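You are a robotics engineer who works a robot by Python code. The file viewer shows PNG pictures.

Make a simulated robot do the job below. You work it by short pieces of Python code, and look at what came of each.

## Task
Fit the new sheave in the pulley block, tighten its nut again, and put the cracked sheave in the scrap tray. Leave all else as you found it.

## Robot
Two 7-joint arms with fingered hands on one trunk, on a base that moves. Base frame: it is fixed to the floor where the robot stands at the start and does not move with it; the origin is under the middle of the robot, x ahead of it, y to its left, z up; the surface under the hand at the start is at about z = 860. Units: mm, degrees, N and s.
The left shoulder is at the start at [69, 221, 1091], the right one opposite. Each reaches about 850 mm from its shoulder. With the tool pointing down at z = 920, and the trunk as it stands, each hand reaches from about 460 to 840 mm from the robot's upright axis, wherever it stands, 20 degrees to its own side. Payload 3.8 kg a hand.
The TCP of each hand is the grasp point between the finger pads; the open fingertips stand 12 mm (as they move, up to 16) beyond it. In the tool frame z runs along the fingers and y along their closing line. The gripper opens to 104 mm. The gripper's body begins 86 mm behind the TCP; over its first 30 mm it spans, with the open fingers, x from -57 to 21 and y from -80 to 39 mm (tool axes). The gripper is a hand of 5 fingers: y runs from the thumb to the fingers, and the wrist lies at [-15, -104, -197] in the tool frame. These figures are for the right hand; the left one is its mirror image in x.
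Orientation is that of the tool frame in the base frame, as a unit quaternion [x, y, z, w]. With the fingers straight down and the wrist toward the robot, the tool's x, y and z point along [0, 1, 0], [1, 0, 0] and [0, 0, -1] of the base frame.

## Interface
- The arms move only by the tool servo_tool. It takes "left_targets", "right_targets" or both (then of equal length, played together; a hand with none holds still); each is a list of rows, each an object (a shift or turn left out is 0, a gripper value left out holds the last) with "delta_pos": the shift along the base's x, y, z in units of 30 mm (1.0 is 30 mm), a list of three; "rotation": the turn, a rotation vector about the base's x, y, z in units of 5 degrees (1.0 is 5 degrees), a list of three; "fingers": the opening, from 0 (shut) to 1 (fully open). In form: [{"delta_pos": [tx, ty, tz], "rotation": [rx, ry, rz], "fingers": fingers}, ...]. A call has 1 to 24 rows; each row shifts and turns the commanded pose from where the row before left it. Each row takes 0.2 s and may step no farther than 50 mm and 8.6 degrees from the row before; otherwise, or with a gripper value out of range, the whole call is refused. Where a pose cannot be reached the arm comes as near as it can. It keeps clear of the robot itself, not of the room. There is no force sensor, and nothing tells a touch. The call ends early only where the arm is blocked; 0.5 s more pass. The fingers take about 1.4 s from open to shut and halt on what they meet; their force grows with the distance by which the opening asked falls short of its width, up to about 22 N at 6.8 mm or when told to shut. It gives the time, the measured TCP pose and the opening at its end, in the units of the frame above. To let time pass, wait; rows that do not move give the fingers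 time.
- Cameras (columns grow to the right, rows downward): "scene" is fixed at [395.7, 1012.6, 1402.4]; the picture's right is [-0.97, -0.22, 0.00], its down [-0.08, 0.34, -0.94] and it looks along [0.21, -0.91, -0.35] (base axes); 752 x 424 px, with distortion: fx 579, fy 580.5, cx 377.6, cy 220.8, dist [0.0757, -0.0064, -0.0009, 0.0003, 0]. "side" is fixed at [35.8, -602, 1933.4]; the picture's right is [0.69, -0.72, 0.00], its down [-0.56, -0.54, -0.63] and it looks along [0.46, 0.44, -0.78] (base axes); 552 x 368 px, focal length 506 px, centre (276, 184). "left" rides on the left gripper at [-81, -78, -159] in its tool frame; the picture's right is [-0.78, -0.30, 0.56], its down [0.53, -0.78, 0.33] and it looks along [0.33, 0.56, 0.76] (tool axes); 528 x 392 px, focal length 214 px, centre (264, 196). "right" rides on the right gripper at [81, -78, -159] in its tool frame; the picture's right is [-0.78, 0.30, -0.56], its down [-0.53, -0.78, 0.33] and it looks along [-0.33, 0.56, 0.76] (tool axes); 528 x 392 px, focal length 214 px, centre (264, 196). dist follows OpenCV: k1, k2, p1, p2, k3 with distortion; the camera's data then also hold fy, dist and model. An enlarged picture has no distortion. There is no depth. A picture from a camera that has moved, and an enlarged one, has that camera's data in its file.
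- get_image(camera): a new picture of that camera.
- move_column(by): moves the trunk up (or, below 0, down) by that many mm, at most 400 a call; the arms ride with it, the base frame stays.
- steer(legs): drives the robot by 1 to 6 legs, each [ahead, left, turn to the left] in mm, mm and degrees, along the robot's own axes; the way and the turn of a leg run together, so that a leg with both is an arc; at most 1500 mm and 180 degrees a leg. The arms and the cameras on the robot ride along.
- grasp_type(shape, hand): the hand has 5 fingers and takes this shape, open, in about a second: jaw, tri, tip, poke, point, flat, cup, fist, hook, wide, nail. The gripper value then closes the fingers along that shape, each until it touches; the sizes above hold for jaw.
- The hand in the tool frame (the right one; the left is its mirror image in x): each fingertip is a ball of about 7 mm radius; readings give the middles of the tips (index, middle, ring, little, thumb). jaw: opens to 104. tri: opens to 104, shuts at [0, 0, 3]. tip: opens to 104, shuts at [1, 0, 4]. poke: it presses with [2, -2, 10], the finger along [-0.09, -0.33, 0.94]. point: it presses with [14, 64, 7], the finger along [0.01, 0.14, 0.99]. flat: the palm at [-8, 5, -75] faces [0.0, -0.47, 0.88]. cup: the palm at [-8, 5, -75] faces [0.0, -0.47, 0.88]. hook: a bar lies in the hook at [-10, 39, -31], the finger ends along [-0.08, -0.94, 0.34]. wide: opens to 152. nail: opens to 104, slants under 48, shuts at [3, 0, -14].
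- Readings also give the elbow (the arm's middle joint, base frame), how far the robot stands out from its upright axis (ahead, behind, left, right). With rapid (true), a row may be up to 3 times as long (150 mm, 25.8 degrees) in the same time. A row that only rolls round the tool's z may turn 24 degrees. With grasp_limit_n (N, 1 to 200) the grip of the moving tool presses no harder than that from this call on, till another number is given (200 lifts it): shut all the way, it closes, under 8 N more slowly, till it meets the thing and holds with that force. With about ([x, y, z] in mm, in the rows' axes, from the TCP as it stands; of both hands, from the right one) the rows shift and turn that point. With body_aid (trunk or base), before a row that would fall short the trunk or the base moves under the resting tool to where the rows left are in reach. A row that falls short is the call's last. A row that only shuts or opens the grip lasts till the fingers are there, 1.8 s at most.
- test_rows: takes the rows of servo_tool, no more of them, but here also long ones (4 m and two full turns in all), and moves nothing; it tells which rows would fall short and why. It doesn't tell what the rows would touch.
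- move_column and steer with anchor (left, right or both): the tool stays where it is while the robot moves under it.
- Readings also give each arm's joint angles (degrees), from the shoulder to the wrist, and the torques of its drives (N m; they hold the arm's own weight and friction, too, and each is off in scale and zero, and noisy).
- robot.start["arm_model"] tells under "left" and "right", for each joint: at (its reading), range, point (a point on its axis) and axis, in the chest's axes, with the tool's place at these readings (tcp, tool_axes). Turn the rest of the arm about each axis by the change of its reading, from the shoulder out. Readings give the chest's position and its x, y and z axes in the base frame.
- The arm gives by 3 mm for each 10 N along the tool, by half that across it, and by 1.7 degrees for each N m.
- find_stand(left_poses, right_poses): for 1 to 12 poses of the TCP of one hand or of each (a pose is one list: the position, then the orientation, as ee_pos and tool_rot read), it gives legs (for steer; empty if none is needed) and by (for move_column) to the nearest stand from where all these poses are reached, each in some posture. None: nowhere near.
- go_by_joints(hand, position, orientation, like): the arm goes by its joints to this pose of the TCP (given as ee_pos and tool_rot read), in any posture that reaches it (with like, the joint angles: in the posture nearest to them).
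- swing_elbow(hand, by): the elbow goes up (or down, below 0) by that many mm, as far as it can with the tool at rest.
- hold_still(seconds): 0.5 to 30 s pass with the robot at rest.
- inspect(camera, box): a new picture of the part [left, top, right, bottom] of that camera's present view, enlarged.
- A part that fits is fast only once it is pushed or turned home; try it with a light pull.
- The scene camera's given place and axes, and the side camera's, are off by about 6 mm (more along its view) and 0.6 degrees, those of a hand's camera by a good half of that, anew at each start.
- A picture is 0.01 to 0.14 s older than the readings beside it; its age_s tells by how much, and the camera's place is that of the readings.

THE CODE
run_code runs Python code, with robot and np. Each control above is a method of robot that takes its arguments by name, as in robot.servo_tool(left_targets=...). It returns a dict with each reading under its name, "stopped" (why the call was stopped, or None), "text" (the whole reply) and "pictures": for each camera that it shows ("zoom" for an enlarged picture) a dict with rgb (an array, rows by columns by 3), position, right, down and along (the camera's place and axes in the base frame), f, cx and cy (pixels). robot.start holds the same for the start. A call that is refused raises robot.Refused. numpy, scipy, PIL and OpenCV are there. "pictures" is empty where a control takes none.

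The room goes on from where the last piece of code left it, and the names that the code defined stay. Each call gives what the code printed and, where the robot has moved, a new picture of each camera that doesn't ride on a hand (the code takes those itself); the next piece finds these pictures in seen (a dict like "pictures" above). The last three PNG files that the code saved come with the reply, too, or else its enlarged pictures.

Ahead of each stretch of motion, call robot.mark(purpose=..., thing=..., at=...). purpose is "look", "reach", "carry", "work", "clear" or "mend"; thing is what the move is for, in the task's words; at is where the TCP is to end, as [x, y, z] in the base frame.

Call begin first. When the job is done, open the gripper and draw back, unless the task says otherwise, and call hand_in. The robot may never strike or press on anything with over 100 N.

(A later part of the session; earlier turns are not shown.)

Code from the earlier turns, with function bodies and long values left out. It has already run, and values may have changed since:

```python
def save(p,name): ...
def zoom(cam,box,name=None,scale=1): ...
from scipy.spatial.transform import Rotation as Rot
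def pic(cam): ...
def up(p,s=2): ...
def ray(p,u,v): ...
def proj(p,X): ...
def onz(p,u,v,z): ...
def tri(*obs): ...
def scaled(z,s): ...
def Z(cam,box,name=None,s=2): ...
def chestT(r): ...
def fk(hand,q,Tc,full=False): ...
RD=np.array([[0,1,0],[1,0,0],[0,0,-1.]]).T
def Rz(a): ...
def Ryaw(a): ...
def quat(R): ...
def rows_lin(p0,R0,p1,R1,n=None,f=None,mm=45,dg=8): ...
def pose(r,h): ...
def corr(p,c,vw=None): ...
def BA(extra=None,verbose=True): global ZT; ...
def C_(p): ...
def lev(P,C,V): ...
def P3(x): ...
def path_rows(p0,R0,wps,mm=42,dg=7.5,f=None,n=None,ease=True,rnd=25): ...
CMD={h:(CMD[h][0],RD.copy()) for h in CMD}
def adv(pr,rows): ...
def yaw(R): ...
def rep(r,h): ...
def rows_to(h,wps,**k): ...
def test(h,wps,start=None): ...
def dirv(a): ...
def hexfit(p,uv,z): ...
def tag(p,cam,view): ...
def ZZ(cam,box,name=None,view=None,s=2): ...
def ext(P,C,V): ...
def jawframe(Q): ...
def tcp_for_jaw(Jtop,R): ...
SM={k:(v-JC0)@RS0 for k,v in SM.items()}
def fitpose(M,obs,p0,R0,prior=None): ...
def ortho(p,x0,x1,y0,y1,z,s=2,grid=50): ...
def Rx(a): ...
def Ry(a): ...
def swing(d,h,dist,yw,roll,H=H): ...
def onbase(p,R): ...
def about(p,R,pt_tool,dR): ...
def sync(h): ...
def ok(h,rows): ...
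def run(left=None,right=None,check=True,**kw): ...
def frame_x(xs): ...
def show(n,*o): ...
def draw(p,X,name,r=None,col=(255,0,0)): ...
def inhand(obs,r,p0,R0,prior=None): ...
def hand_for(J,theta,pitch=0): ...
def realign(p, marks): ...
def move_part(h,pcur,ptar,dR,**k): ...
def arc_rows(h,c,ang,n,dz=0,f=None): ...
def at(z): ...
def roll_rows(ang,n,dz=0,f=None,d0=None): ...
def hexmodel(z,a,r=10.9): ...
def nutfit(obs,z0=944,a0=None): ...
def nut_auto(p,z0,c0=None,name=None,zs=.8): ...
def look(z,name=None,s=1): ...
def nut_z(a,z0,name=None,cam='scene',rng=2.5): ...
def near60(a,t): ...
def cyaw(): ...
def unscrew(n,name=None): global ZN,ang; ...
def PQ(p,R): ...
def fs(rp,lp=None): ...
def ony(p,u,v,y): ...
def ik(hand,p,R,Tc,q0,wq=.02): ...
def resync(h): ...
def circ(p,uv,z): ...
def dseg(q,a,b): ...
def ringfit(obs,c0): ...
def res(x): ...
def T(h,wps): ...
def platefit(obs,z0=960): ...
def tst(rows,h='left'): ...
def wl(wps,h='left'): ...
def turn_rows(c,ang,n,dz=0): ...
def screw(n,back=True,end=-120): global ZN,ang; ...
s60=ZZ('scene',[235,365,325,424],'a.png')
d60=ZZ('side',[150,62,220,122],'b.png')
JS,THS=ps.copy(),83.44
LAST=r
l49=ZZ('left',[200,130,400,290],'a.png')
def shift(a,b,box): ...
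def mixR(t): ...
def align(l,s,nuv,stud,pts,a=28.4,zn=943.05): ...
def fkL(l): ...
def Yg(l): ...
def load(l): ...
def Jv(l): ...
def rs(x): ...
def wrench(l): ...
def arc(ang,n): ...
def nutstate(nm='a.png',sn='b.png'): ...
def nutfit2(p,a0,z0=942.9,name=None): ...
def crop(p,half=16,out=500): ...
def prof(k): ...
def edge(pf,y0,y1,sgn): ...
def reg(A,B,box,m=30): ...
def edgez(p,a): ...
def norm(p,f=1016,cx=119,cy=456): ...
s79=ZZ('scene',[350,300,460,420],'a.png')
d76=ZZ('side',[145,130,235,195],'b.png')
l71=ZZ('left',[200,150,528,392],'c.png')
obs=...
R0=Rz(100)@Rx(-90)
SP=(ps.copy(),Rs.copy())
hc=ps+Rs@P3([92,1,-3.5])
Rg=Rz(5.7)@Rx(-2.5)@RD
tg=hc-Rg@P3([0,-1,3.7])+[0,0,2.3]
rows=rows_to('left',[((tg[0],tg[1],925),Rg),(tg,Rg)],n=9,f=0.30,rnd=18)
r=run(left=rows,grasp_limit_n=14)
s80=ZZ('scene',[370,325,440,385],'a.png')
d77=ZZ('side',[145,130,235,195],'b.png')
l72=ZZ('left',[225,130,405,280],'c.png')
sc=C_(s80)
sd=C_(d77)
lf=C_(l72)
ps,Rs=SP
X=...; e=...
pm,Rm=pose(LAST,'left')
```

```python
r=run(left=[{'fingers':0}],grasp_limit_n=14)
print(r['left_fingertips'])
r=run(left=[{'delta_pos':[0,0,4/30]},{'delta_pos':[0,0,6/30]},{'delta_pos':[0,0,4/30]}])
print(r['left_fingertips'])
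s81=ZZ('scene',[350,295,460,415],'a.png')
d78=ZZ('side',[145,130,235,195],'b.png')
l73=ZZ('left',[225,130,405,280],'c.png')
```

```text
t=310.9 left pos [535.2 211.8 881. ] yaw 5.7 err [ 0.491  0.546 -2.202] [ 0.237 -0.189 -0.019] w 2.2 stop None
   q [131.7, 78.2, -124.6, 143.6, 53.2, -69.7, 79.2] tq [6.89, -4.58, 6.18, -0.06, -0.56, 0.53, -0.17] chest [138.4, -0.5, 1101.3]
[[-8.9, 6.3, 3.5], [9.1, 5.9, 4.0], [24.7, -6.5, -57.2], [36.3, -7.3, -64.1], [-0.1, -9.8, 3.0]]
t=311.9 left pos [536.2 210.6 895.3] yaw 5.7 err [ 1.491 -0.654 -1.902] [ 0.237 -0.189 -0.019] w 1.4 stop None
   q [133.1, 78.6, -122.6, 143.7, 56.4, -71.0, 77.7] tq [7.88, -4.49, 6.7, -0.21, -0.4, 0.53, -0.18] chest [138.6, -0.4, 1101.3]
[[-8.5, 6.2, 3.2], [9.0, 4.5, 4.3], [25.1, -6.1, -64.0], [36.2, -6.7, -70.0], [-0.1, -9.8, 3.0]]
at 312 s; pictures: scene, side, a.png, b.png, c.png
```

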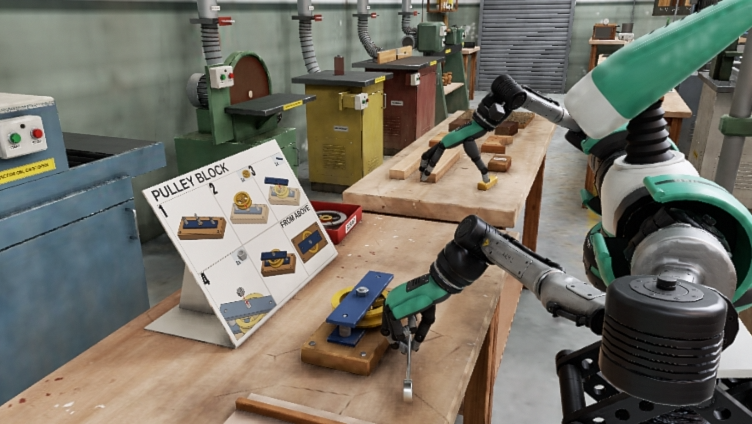

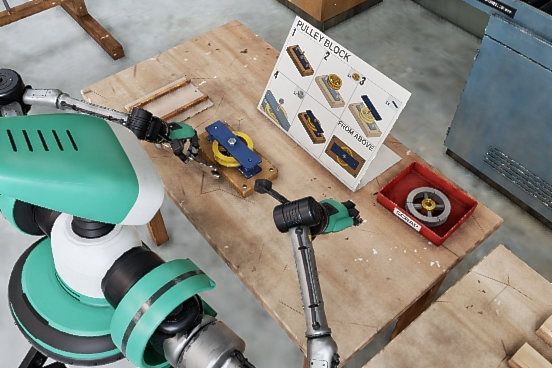

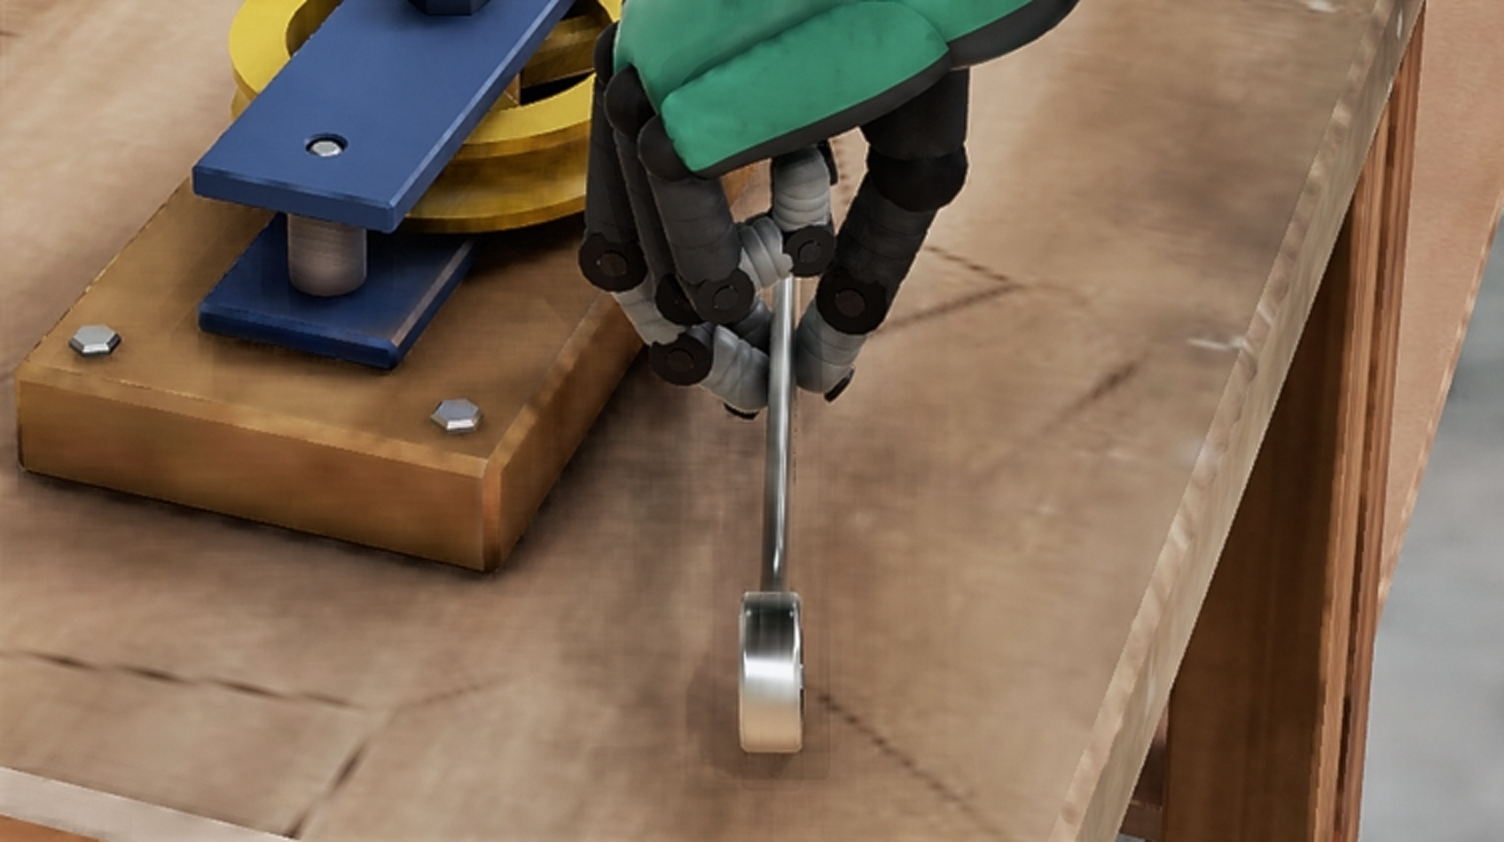

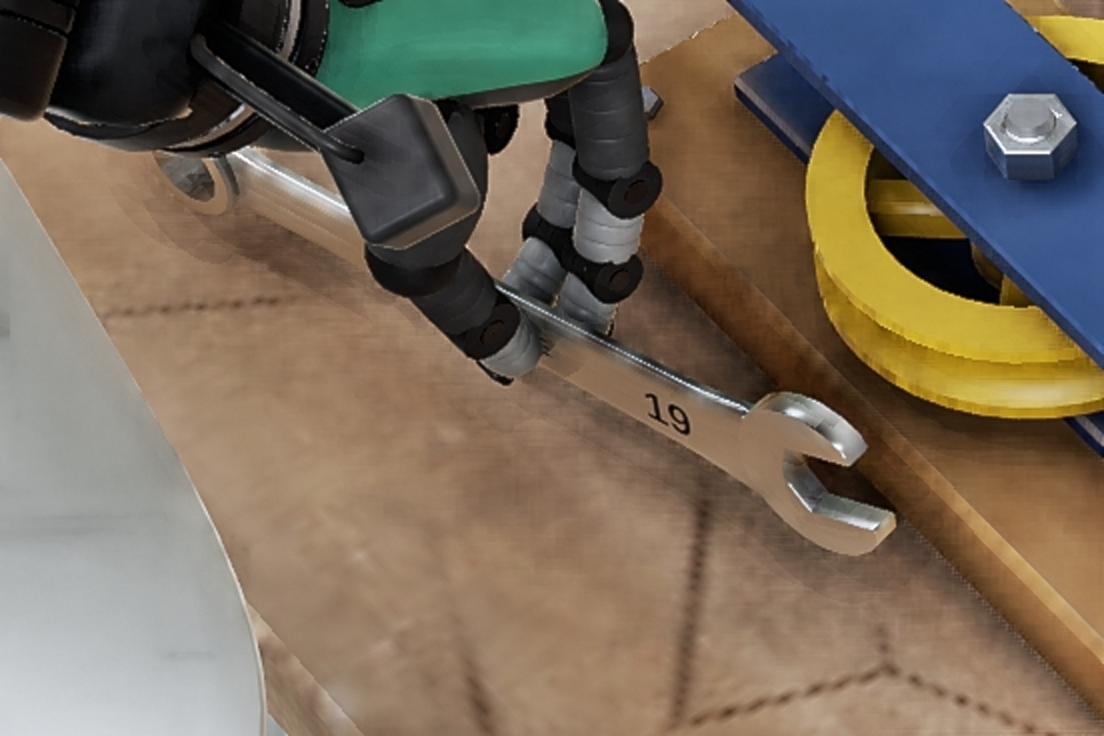

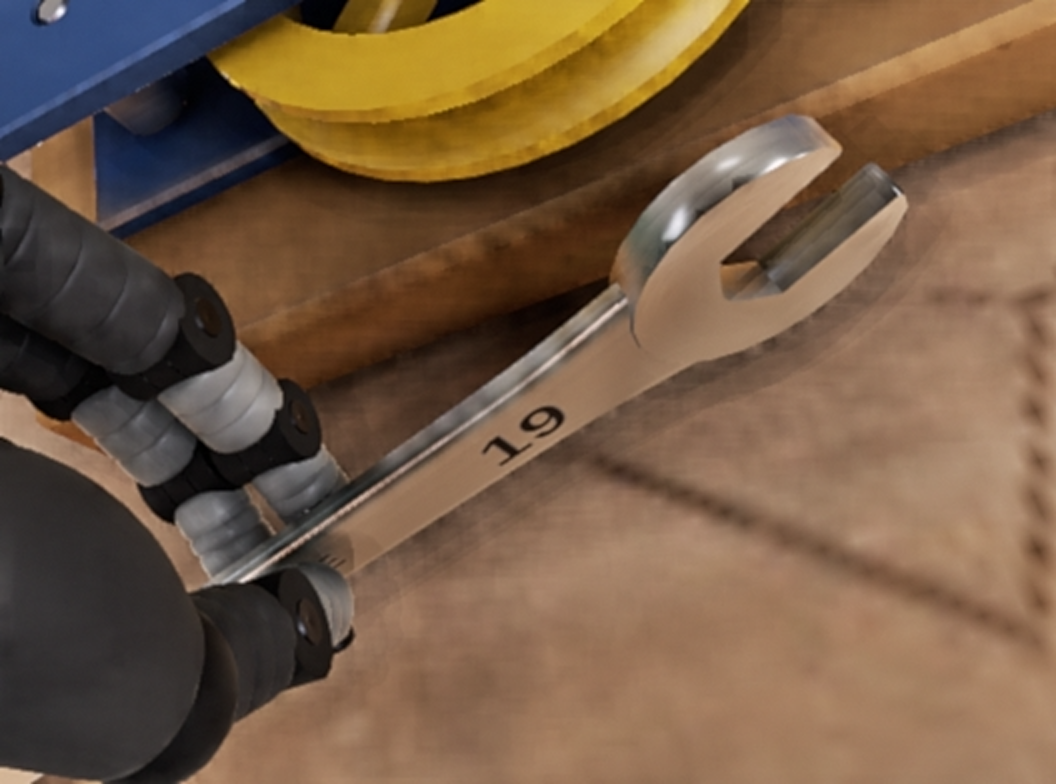

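```python
sc=C_(s81);sd=C_(d78);lf=C_(l73)
obs=[(sd,'jIF',784,448),(sd,'jTF',847,466),(sd,'jIN',812,511),(sd,'jTN',877,531),(sd,'nine',679,420),(sd,'ringT',190,168),
     (lf,'jIF',721,265),(lf,'jTF',841,153),(lf,'jIN',779,292),(lf,'jTN',904,194),(lf,'nine',545,419)]
def pri(p,R):
    u=proj(sc,p+R@P3([202.9,0,-3.5]))[0];return [u[0]-771,u[1]-672]
ps,Rs,e=fitpose(SM,obs,SP[0]+[0,0,14],SP[1],prior=pri);print(ps,Rs,np.round(e))
pm,Rm=pose(LAST,'left');pT=(ps-pm)@Rm;RT=Rm.T@Rs
print(pT,RT,(pm+P3(LAST['left_fingertips'])@Rm.T-ps)@Rs)
print('rails: near-jaw',(onz(C_(s60),300,520,879)-JS)@Rz(THS),(onz(C_(s60),330,475,879)-JS)@Rz(THS))
print('rail2',(onz(C_(d60),400,310,879)-JS)@Rz(THS),(onz(C_(d60),600,200,879)-JS)@Rz(THS),(onz(C_(d60),815,397,879)-JS)@Rz(THS))
print('board corner',(onz(C_(d60),908,515,865.3)-JS)@Rz(THS),(onz(C_(d60),545,184,865.3)-JS)@Rz(THS))
print('rail top from two cams',tri((C_(s60),178,452),(C_(d60),838,412)),tri((C_(s60),116,513),(C_(d60),816,394)),tri((C_(l49),590,238),(C_(s60),178,452)))
```

```text
[545.128 120.329 897.56 ] [[-0.154  0.005 -0.988]
 [ 0.987 -0.056 -0.154]
 [-0.056 -0.998  0.004]] [-0.  2. -1.  2.  0.  2. -1.  3.  1. -2. -7. -3. -2. -1.  2.  0.  4. -2. -0. -2. -5. -2. -1.  5.]
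[-90.73   -0.043   1.354] [[ 0.998 -0.017 -0.055]
 [-0.056 -0.004 -0.998]
 [ 0.016  1.    -0.005]] [[ 81.775   0.451 -10.801]
 [ 99.358   1.267 -10.08 ]
 [114.902 -67.245  -0.028]
 [125.918 -73.426  -0.012]
 [ 91.046   0.181   4.71 ]]
rails: near-jaw [ 49.469 -35.148  -6.811] [ 42.294 -36.121  -6.811]
rail2 [148.048  10.627  -6.811] [151.623 -52.871  -6.811] [ 52.572 -52.092  -6.811]
board corner [ 14.866 -52.508 -20.511] [181.524 -53.099 -20.511]
rail top from two cams (array([752.253, 377.606, 878.948]), [0.4, 0.4]) (array([753.827, 387.506, 878.36 ]), [0.1, 0.1]) (array([752.425, 376.719, 877.995]), [0.0, 0.0])
at 312 s; pictures: none, as the robot has not moved
```

```python
Rs_t=Rz(83.5)@Ry(1.0)@Rx(-45)
hc_f=JS+Rz(83.5)@P3([91,1,-3.5])
hc_t=P3([hc_f[0]-4.0,hc_f[1]+0.45,886.2])
Rh=Rs_t@RT.T
J_t=hc_t-Rs_t@P3([91,1,-3.5]);ph=J_t-Rh@pT
print(ph,Rot.from_matrix(Rh@RD.T).as_euler('ZYX',degrees=True),Rh[:,2],Rs_t[:,2])
pc,Rc=CMD['left']
def mixR(t): return Rot.from_rotvec(Rot.from_matrix(Rh@Rc.T).as_rotvec()*t).as_matrix()@Rc
wps=[((538,235,938),mixR(.03)),((570,390,942),mixR(.4)),((ph[0],ph[1],930),mixR(.95)),(ph+[0,0,9],Rh)]
rows=rows_to('left',wps,mm=30,dg=6,rnd=45);print(len(rows),tst(rows),tst(wl(wps+[(ph,Rh),(ph+[25,0,8],Rh),(ph+[45,0,80],Rh)])))
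c=CMD['left']
for x in rows:
    c=adv(c,[x]);print(np.round(c[0]),np.round(c[0]+c[1]@pT),np.round(c[0]+c[1]@(pT+RT@P3([203,0,-3.5]))))
```

```text
[703.709 430.053 887.833] [-11.96   44.575  -3.61 ] [-0.698  0.084 -0.711] [-0.701  0.092  0.707]
14 left hand would fall short: row 13 (row 13: the arm is stretched; short by 11.0 mm and 2.0 degrees; the last pose is in reach with the trunk moved by -50.0 mm; with body_aid the robot looks for a place from which the rows are in reach) left hand would fall short: row 3, 4, 5, 6, 7 (row 3: the arm is stretched; short by 6.0 mm and 1.0 degrees; no clear posture reaches the last pose from here; it does with the base 200.0 mm ahead and 0.0 to the left; it does with the tool turned by [11.0, -24.
[536. 219. 911.] [545. 129. 913.] [517. 330. 901.]
[539. 237. 931.] [547. 147. 933.] [521. 348. 922.]
[544. 264. 938.] [551. 173. 940.] [528. 375. 930.]
[550. 292. 939.] [555. 201. 941.] [535. 403. 932.]
[555. 319. 940.] [559. 228. 941.] [542. 431. 934.]
[561. 347. 941.] [563. 256. 942.] [550. 459. 936.]
[570. 373. 941.] [570. 283. 942.] [561. 485. 937.]
[589. 394. 940.] [586. 303. 941.] [583. 506. 937.]
[615. 403. 938.] [609. 313. 938.] [612. 516. 935.]
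[642. 412. 936.] [633. 321. 936.] [642. 524. 933.]
[669. 420. 933.] [658. 330. 935.] [673. 532. 931.]
[695. 427. 927.] [681. 338. 929.] [702. 540. 924.]
[704. 430. 908.] [688. 341. 911.] [713. 542. 905.]
[704. 430. 897.] [688. 341. 900.] [713. 542. 894.]
at 312 s; pictures: scene, side
```

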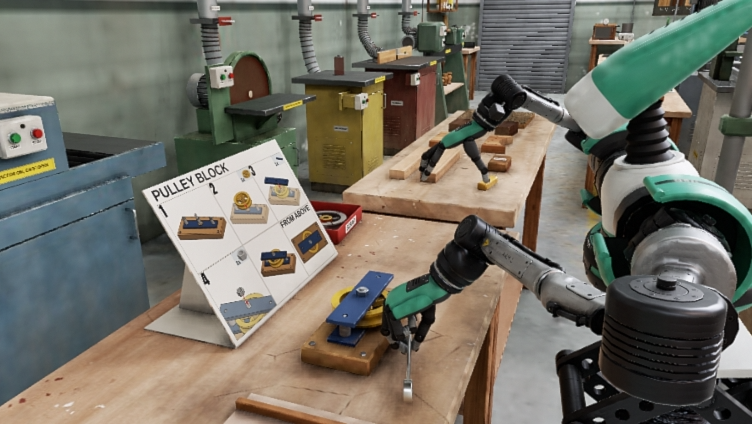

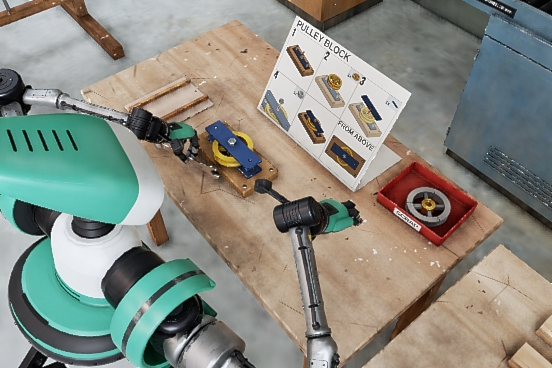

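```python
def place(L,dx=0):
    Rs_t=Rz(83.5)@Ry(1.0)@Rx(-(90-L));phi=np.radians(90-L)
    sh=5.5*(1-np.cos(phi))+3*phi
    hc_t=P3([hc_f[0],hc_f[1],878.6+6.2*np.sin(phi)+3])+(dx-sh)*dirv(-6.5)
    Rh=Rs_t@RT.T;J_t=hc_t-Rs_t@P3([91,1,-3.5]);return J_t-Rh@pT,Rh
for L in(40,35,32,30,25):
    ph,Rh=place(L)
    wps=[((538,235,938),mixR(.03)),((570,390,942),mixR(.4)),((ph[0]-8,ph[1],925),mixR(.95)),(ph+[0,0,9],Rh)]
    rows=rows_to('left',wps,mm=30,dg=6,rnd=45)
    ex=path_rows(ph+[0,0,9],Rh,[(ph,Rh)],n=1)+path_rows(ph,Rh,[(ph+[10,0,6],Rh),(ph+[10,0,45],Ry(-10)@Rh)],n=4)
    print(L,np.round(ph,1),tst(rows+ex)[:150])
```

```text
40 [703.  430.1 888.3] every row is in reach
35 [702.2 430.2 889. ] every row is in reach
32 [701.7 430.3 889.3] every row is in reach
30 [701.3 430.3 889.5] every row is in reach
25 [700.4 430.5 890.1] every row is in reach
at 312 s; pictures: scene, side
```

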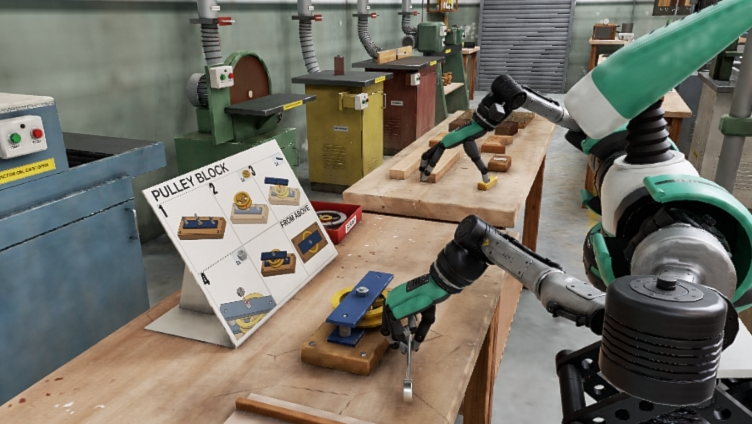

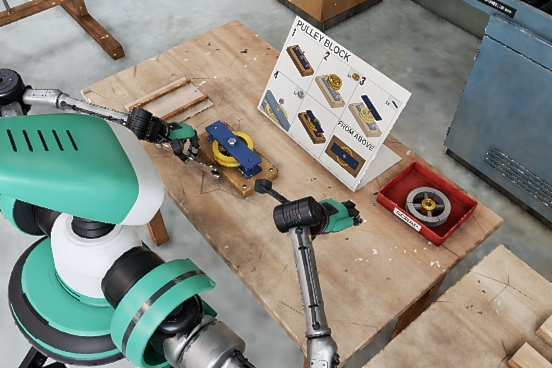

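```python
ph,Rh=place(32)
robot.mark(purpose='carry',thing='spanner',at=[float(v) for v in ph])
wps=[((538,235,938),mixR(.03)),((570,390,942),mixR(.4)),((ph[0]-8,ph[1],928),mixR(.95)),(ph+[0,0,10],Rh)]
r=run(left=rows_to('left',wps,mm=30,dg=6,rnd=45))
print(r['left_fingertips'])
s82=ZZ('scene',[215,355,325,424],'a.png')
d79=ZZ('side',[150,62,220,122],'b.png')
l74=ZZ('left',[225,130,405,280],'c.png')
```

```text
t=315.0 left pos [702.6 432.8 897.9] yaw -10.9 err [ 0.937  2.493 -1.412] [-0.035  0.18  -0.049] w 1.8 stop None
   q [114.6, 46.6, -113.2, 47.7, 108.7, -81.4, -11.1] tq [16.97, -3.03, 5.18, -2.02, 0.37, 0.45, -0.16] chest [138.5, 0.1, 1103.4]
[[-8.8, 6.3, 4.2], [9.7, 5.0, 2.8], [25.3, -4.5, -65.8], [37.2, -5.7, -71.3], [-0.1, -9.8, 3.0]]
at 315 s; pictures: scene, side, a.png, b.png, c.png
```

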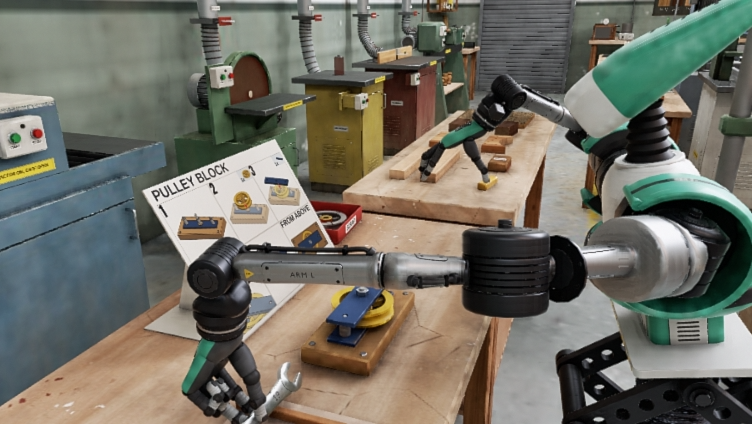

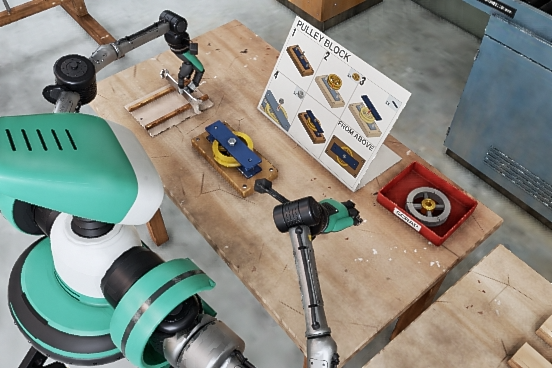

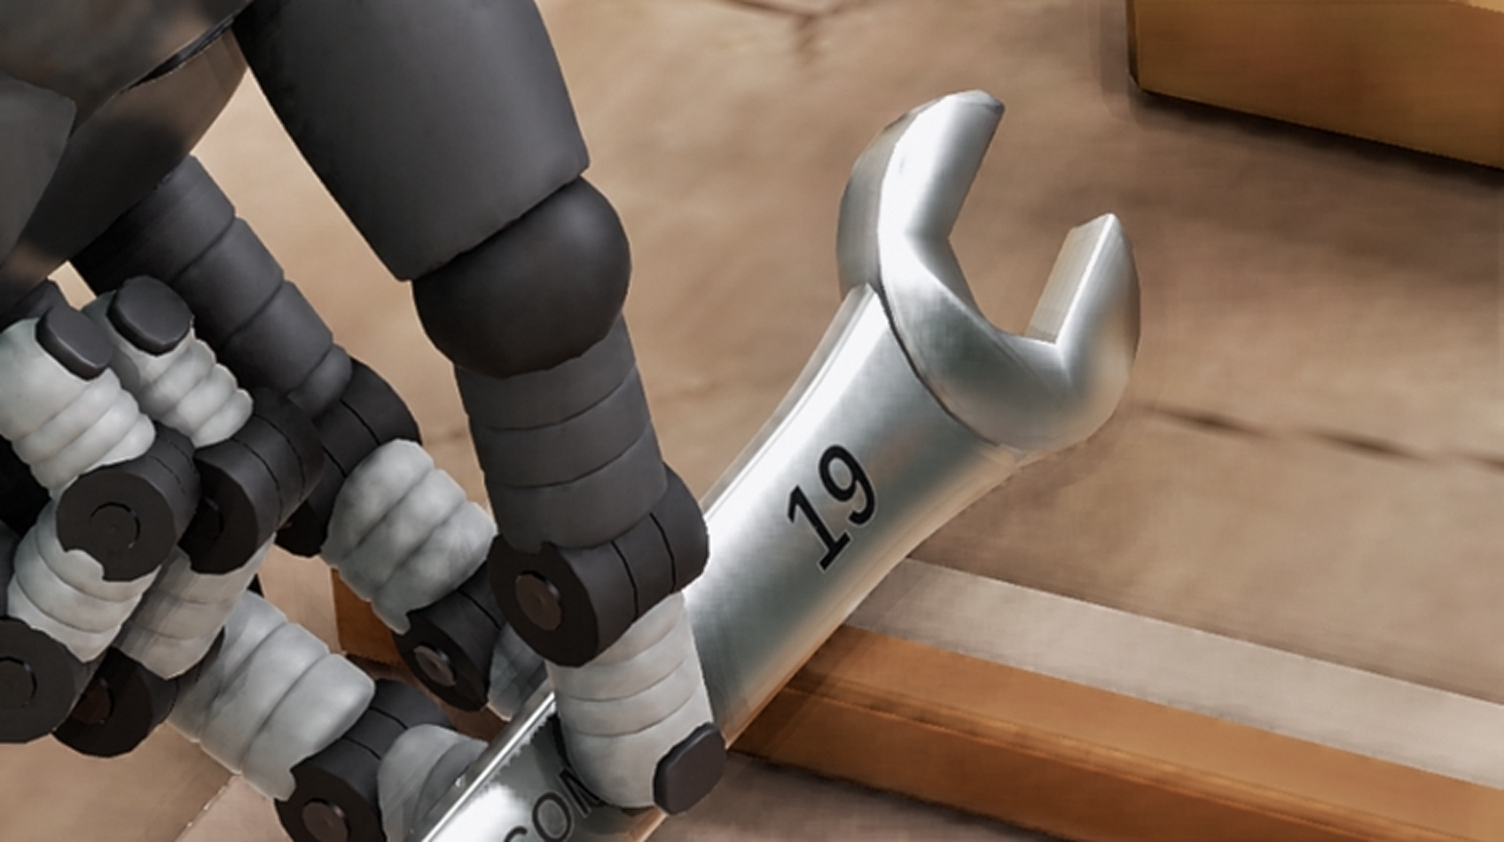

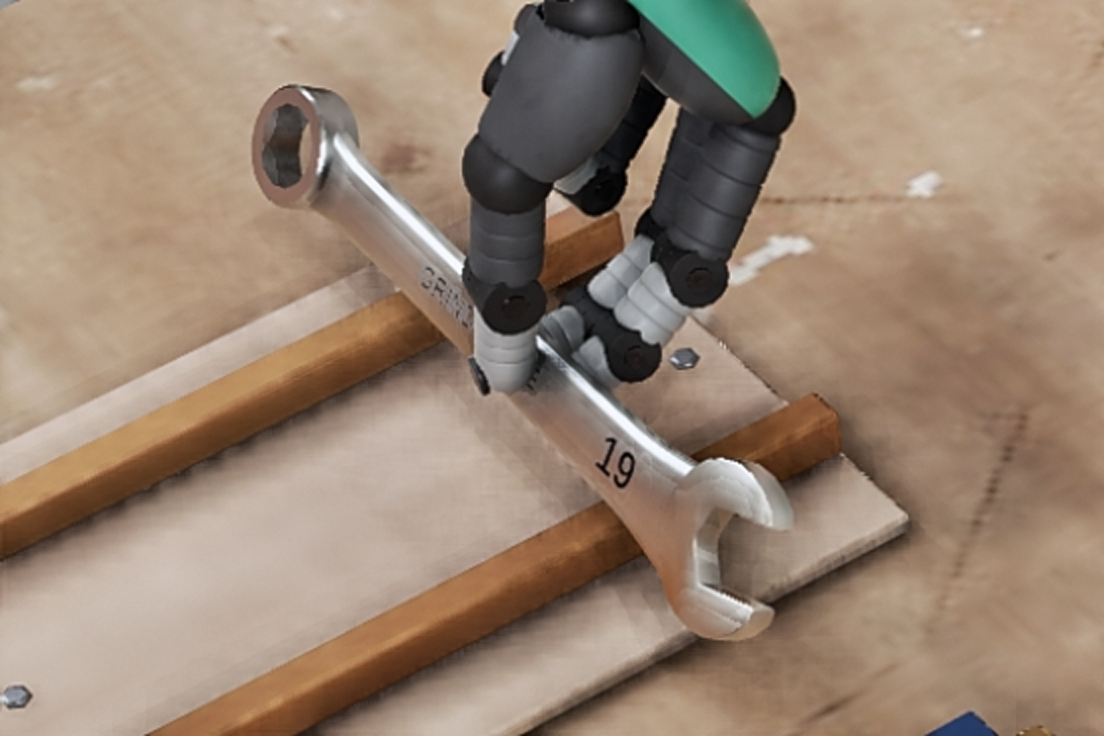

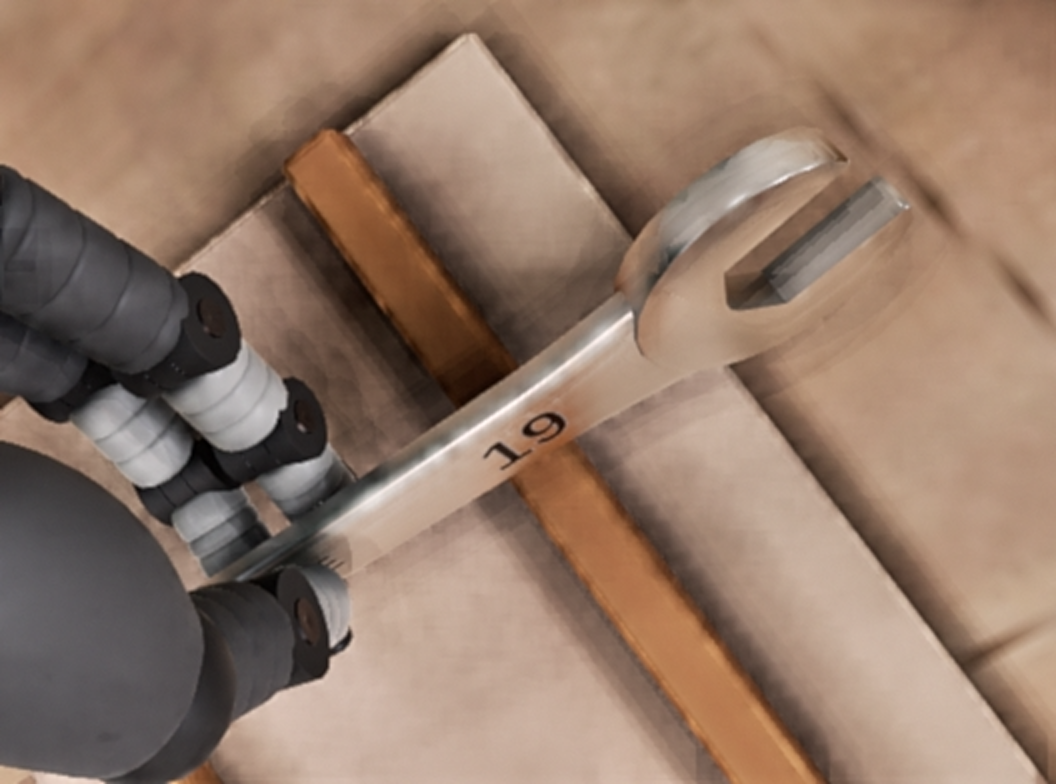

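```python
sc=C_(s82);sd=C_(d79);lf=C_(l74)
obs=[(sd,'jIF',715,509),(sd,'jTF',775,530),(sd,'jIN',696,584),(sd,'jTN',753,608),(sd,'nine',626,469),(sd,'ringT',286,146),
     (lf,'jIF',724,274),(lf,'jTF',847,160),(lf,'jIN',785,302),(lf,'jTN',908,206),(lf,'nine',546,425),
     (sc,'jIF',947,238),(sc,'jTF',1003,107),(sc,'jIN',1055,344),(sc,'jTN',1112,214),(sc,'nine',848,478)]
pm,Rm=pose(LAST,'left')
ps,Rs,e=fitpose(SM,obs,pm+Rm@pT,Rm@RT);print(ps,Rot.from_matrix(Rs).as_euler('ZYX',degrees=True),np.round(e))
for s_,hw in((47,10.5),(147,8.3)):
    c_=ps+Rs@P3([s_,1+hw-3,-3.7]);print(s_,c_,'gap',c_[2]-3-878.6)
print('jaw low',(ps+Rs@P3([0,20.5,-8]))[2],'centre',ps+Rs@P3([91,1,-3.5]),hc_f)
```

```text
[685.617 340.647 899.396] [ 82.791   1.066 -55.781] [ 2. -2. -3. -1.  4.  2.  1.  5.  1. -0. -4. -0. -5. -3. -4.  2.  0. -1. -2. -1. -6. -2.  3.  1.  2. -2.  5. -1.  4. -1. -2. -1.]
47 [689.786 387.315 889.413] gap 7.8132457937826985
147 [703.564 486.386 889.371] gap 7.7713506828281425
jaw low 877.9490596657203 centre [699.342 430.568 894.908] [703.943 430.454 882.311]
at 315 s; pictures: none, as the robot has not moved
```

```python
pc,Rc=CMD['left']
r=run(left=rows_to('left',[(pc+[-0.4,0,-8.0],Rc)],n=4))
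print(wrench(r))
d80=ZZ('side',[150,62,220,122],None)
sd=C_(d80);print('shift px',shift(d79,d80,(260,100,350,200)),shift(d79,d80,(690,470,780,620)))
robot.mark(purpose='clear',thing='spanner',at=[float(v) for v in CMD['left'][0]])
r=run(left=[{'fingers':f,'delta_pos':[0.1/30,0,0]} for f in(0.08,0.13,0.18,0.23,0.28,0.28)])
print(r['left_fingertips'])
s83=ZZ('scene',[215,355,325,424],'a.png')
d81=ZZ('side',[150,62,220,122],'b.png')
l75=ZZ('left',[225,130,405,280],'c.png')
```

```text
t=316.2 left pos [702.2 430.6 891.1] yaw -10.7 err [ 0.937  0.293 -0.212] [-0.006 -0.021  0.119] w 2.2 stop None
   q [113.9, 46.9, -113.0, 48.2, 108.5, -80.6, -10.9] tq [14.46, -2.98, 4.56, -0.86, 0.55, 0.43, -0.2] chest [138.1, -0.0, 1103.4]
(array([-0.91, -0.79, -4.17, -0.02, -0.13, -0.01]), np.float64(0.2))
shift px [ 4.307 18.444] [-3.132 15.209]
t=318.6 left pos [701.4 429.6 890.3] yaw -10.8 err [-0.463 -0.707 -1.012] [-0.004  0.024  0.106] w 27.1 stop None
   q [113.8, 46.9, -113.0, 48.2, 108.4, -80.4, -10.8] tq [15.93, -3.01, 5.3, -1.36, 0.41, 0.45, -0.19] chest [138.3, -0.0, 1103.3]
[[-9.4, 22.3, 4.0], [8.4, 21.2, 4.0], [25.0, -7.5, -56.1], [36.3, -8.7, -61.8], [1.4, -22.5, 3.1]]
at 319 s; pictures: scene, side, a.png, b.png, c.png
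```

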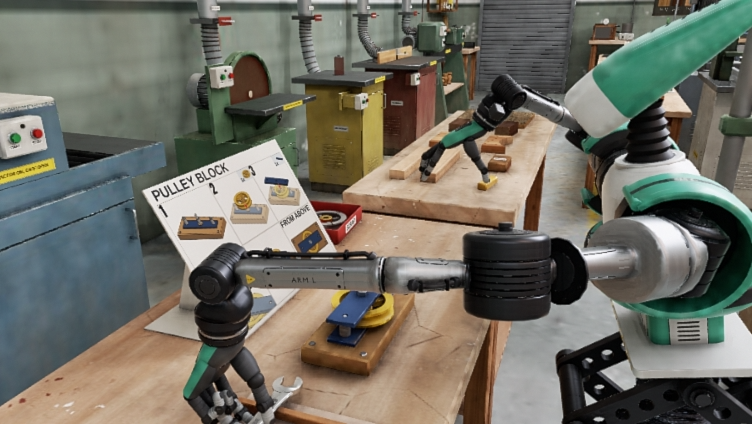

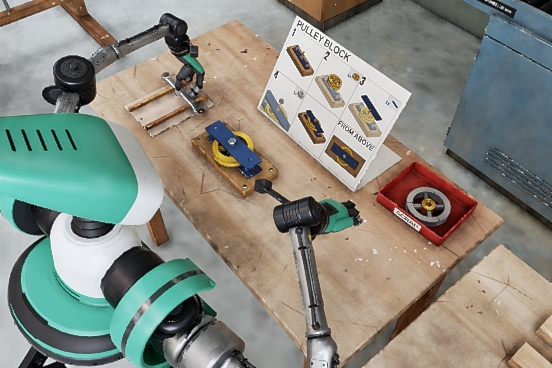

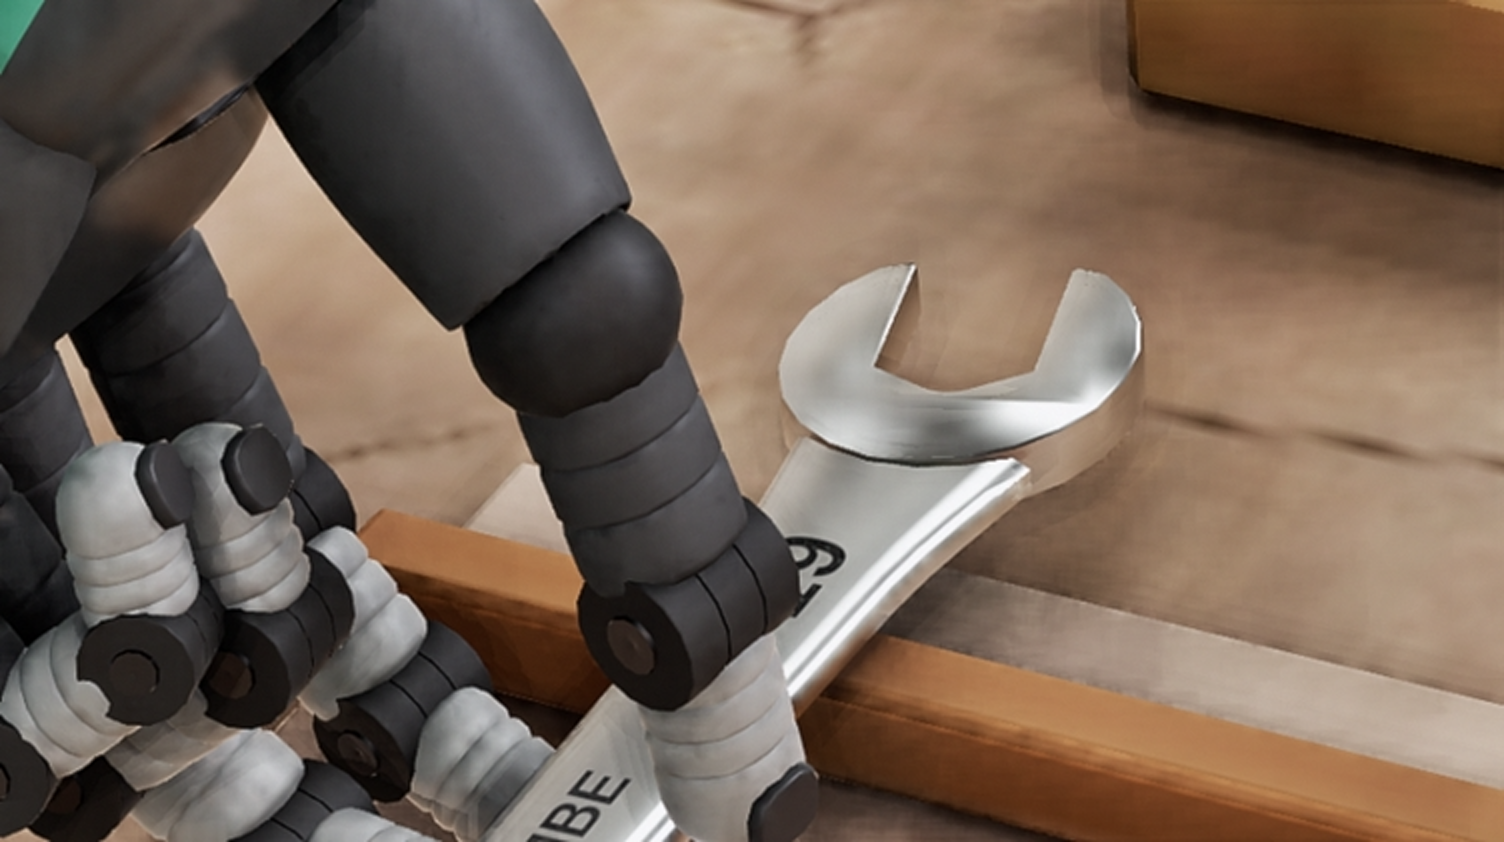

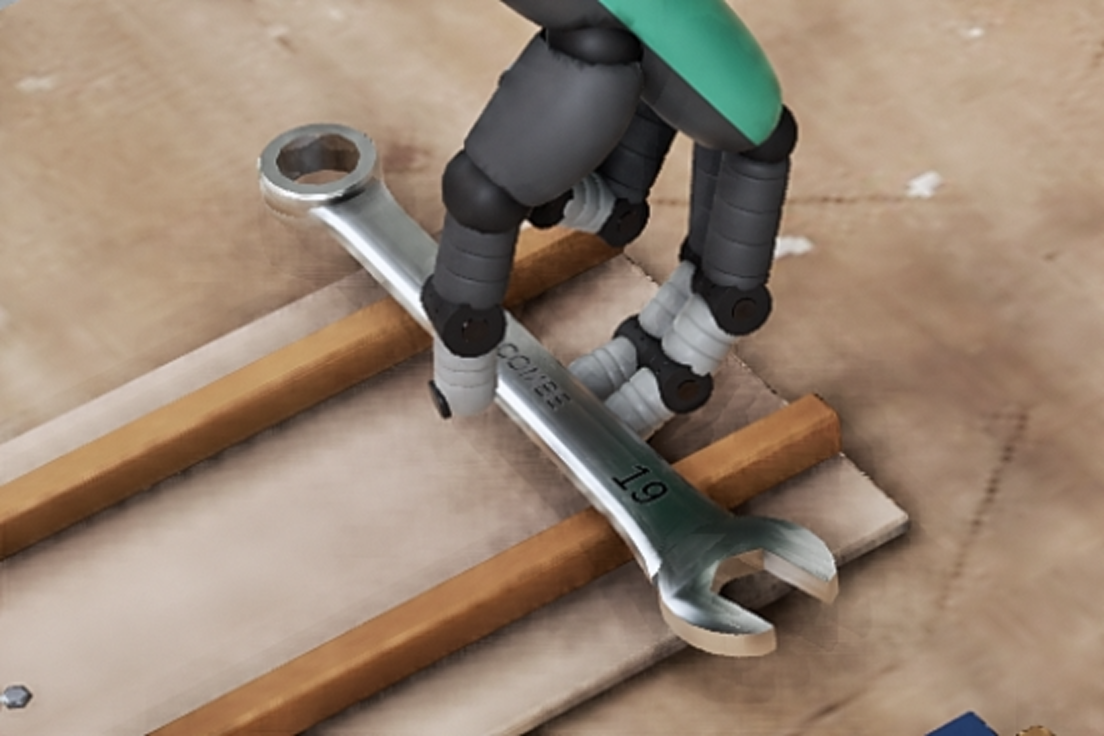

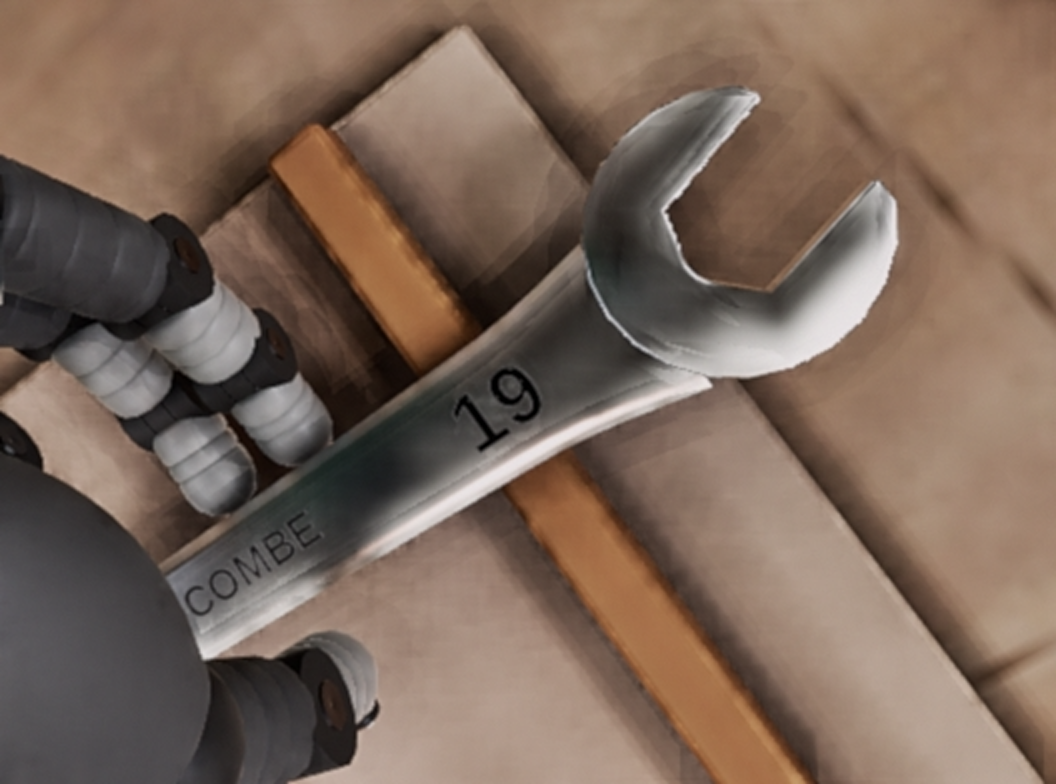

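```python
pc,Rc=CMD['left']
robot.mark(purpose='clear',thing='spanner',at=[560,400,1030])
rows=[{'delta_pos':[4/30,-0.4/30,1.5/30]},{'delta_pos':[3/30,-0.3/30,8/30]}]
c=adv(CMD['left'],rows)
r2=path_rows(*c,[(c[0]+[0,0,50],Ry(-9)@Rc),((560,400,1030),Ryaw(0))],mm=38,dg=7,rnd=30)
for i,x in enumerate(r2):
    if i>=2:x['fingers']=1.0
r=run(left=rows+r2)
s84=ZZ('scene',[290,255,430,385],'a.png')
d82=ZZ('side',[115,60,290,205],'b.png')
d83=ZZ('side',[365,150,490,255],'c.png')
```

```text
t=320.9 left pos [ 559.   401.5 1030. ] yaw 0.3 err [-1.   1.5  0. ] [-0.    -0.162  0.324] w 103.0 stop None
   q [144.1, 97.1, -105.4, 119.6, 84.2, -81.4, 23.2] tq [5.37, -8.74, 7.26, -0.24, 0.13, 0.91, -0.14] chest [138.3, 0.2, 1099.3]
at 321 s; pictures: scene, side, a.png, b.png, c.png
```

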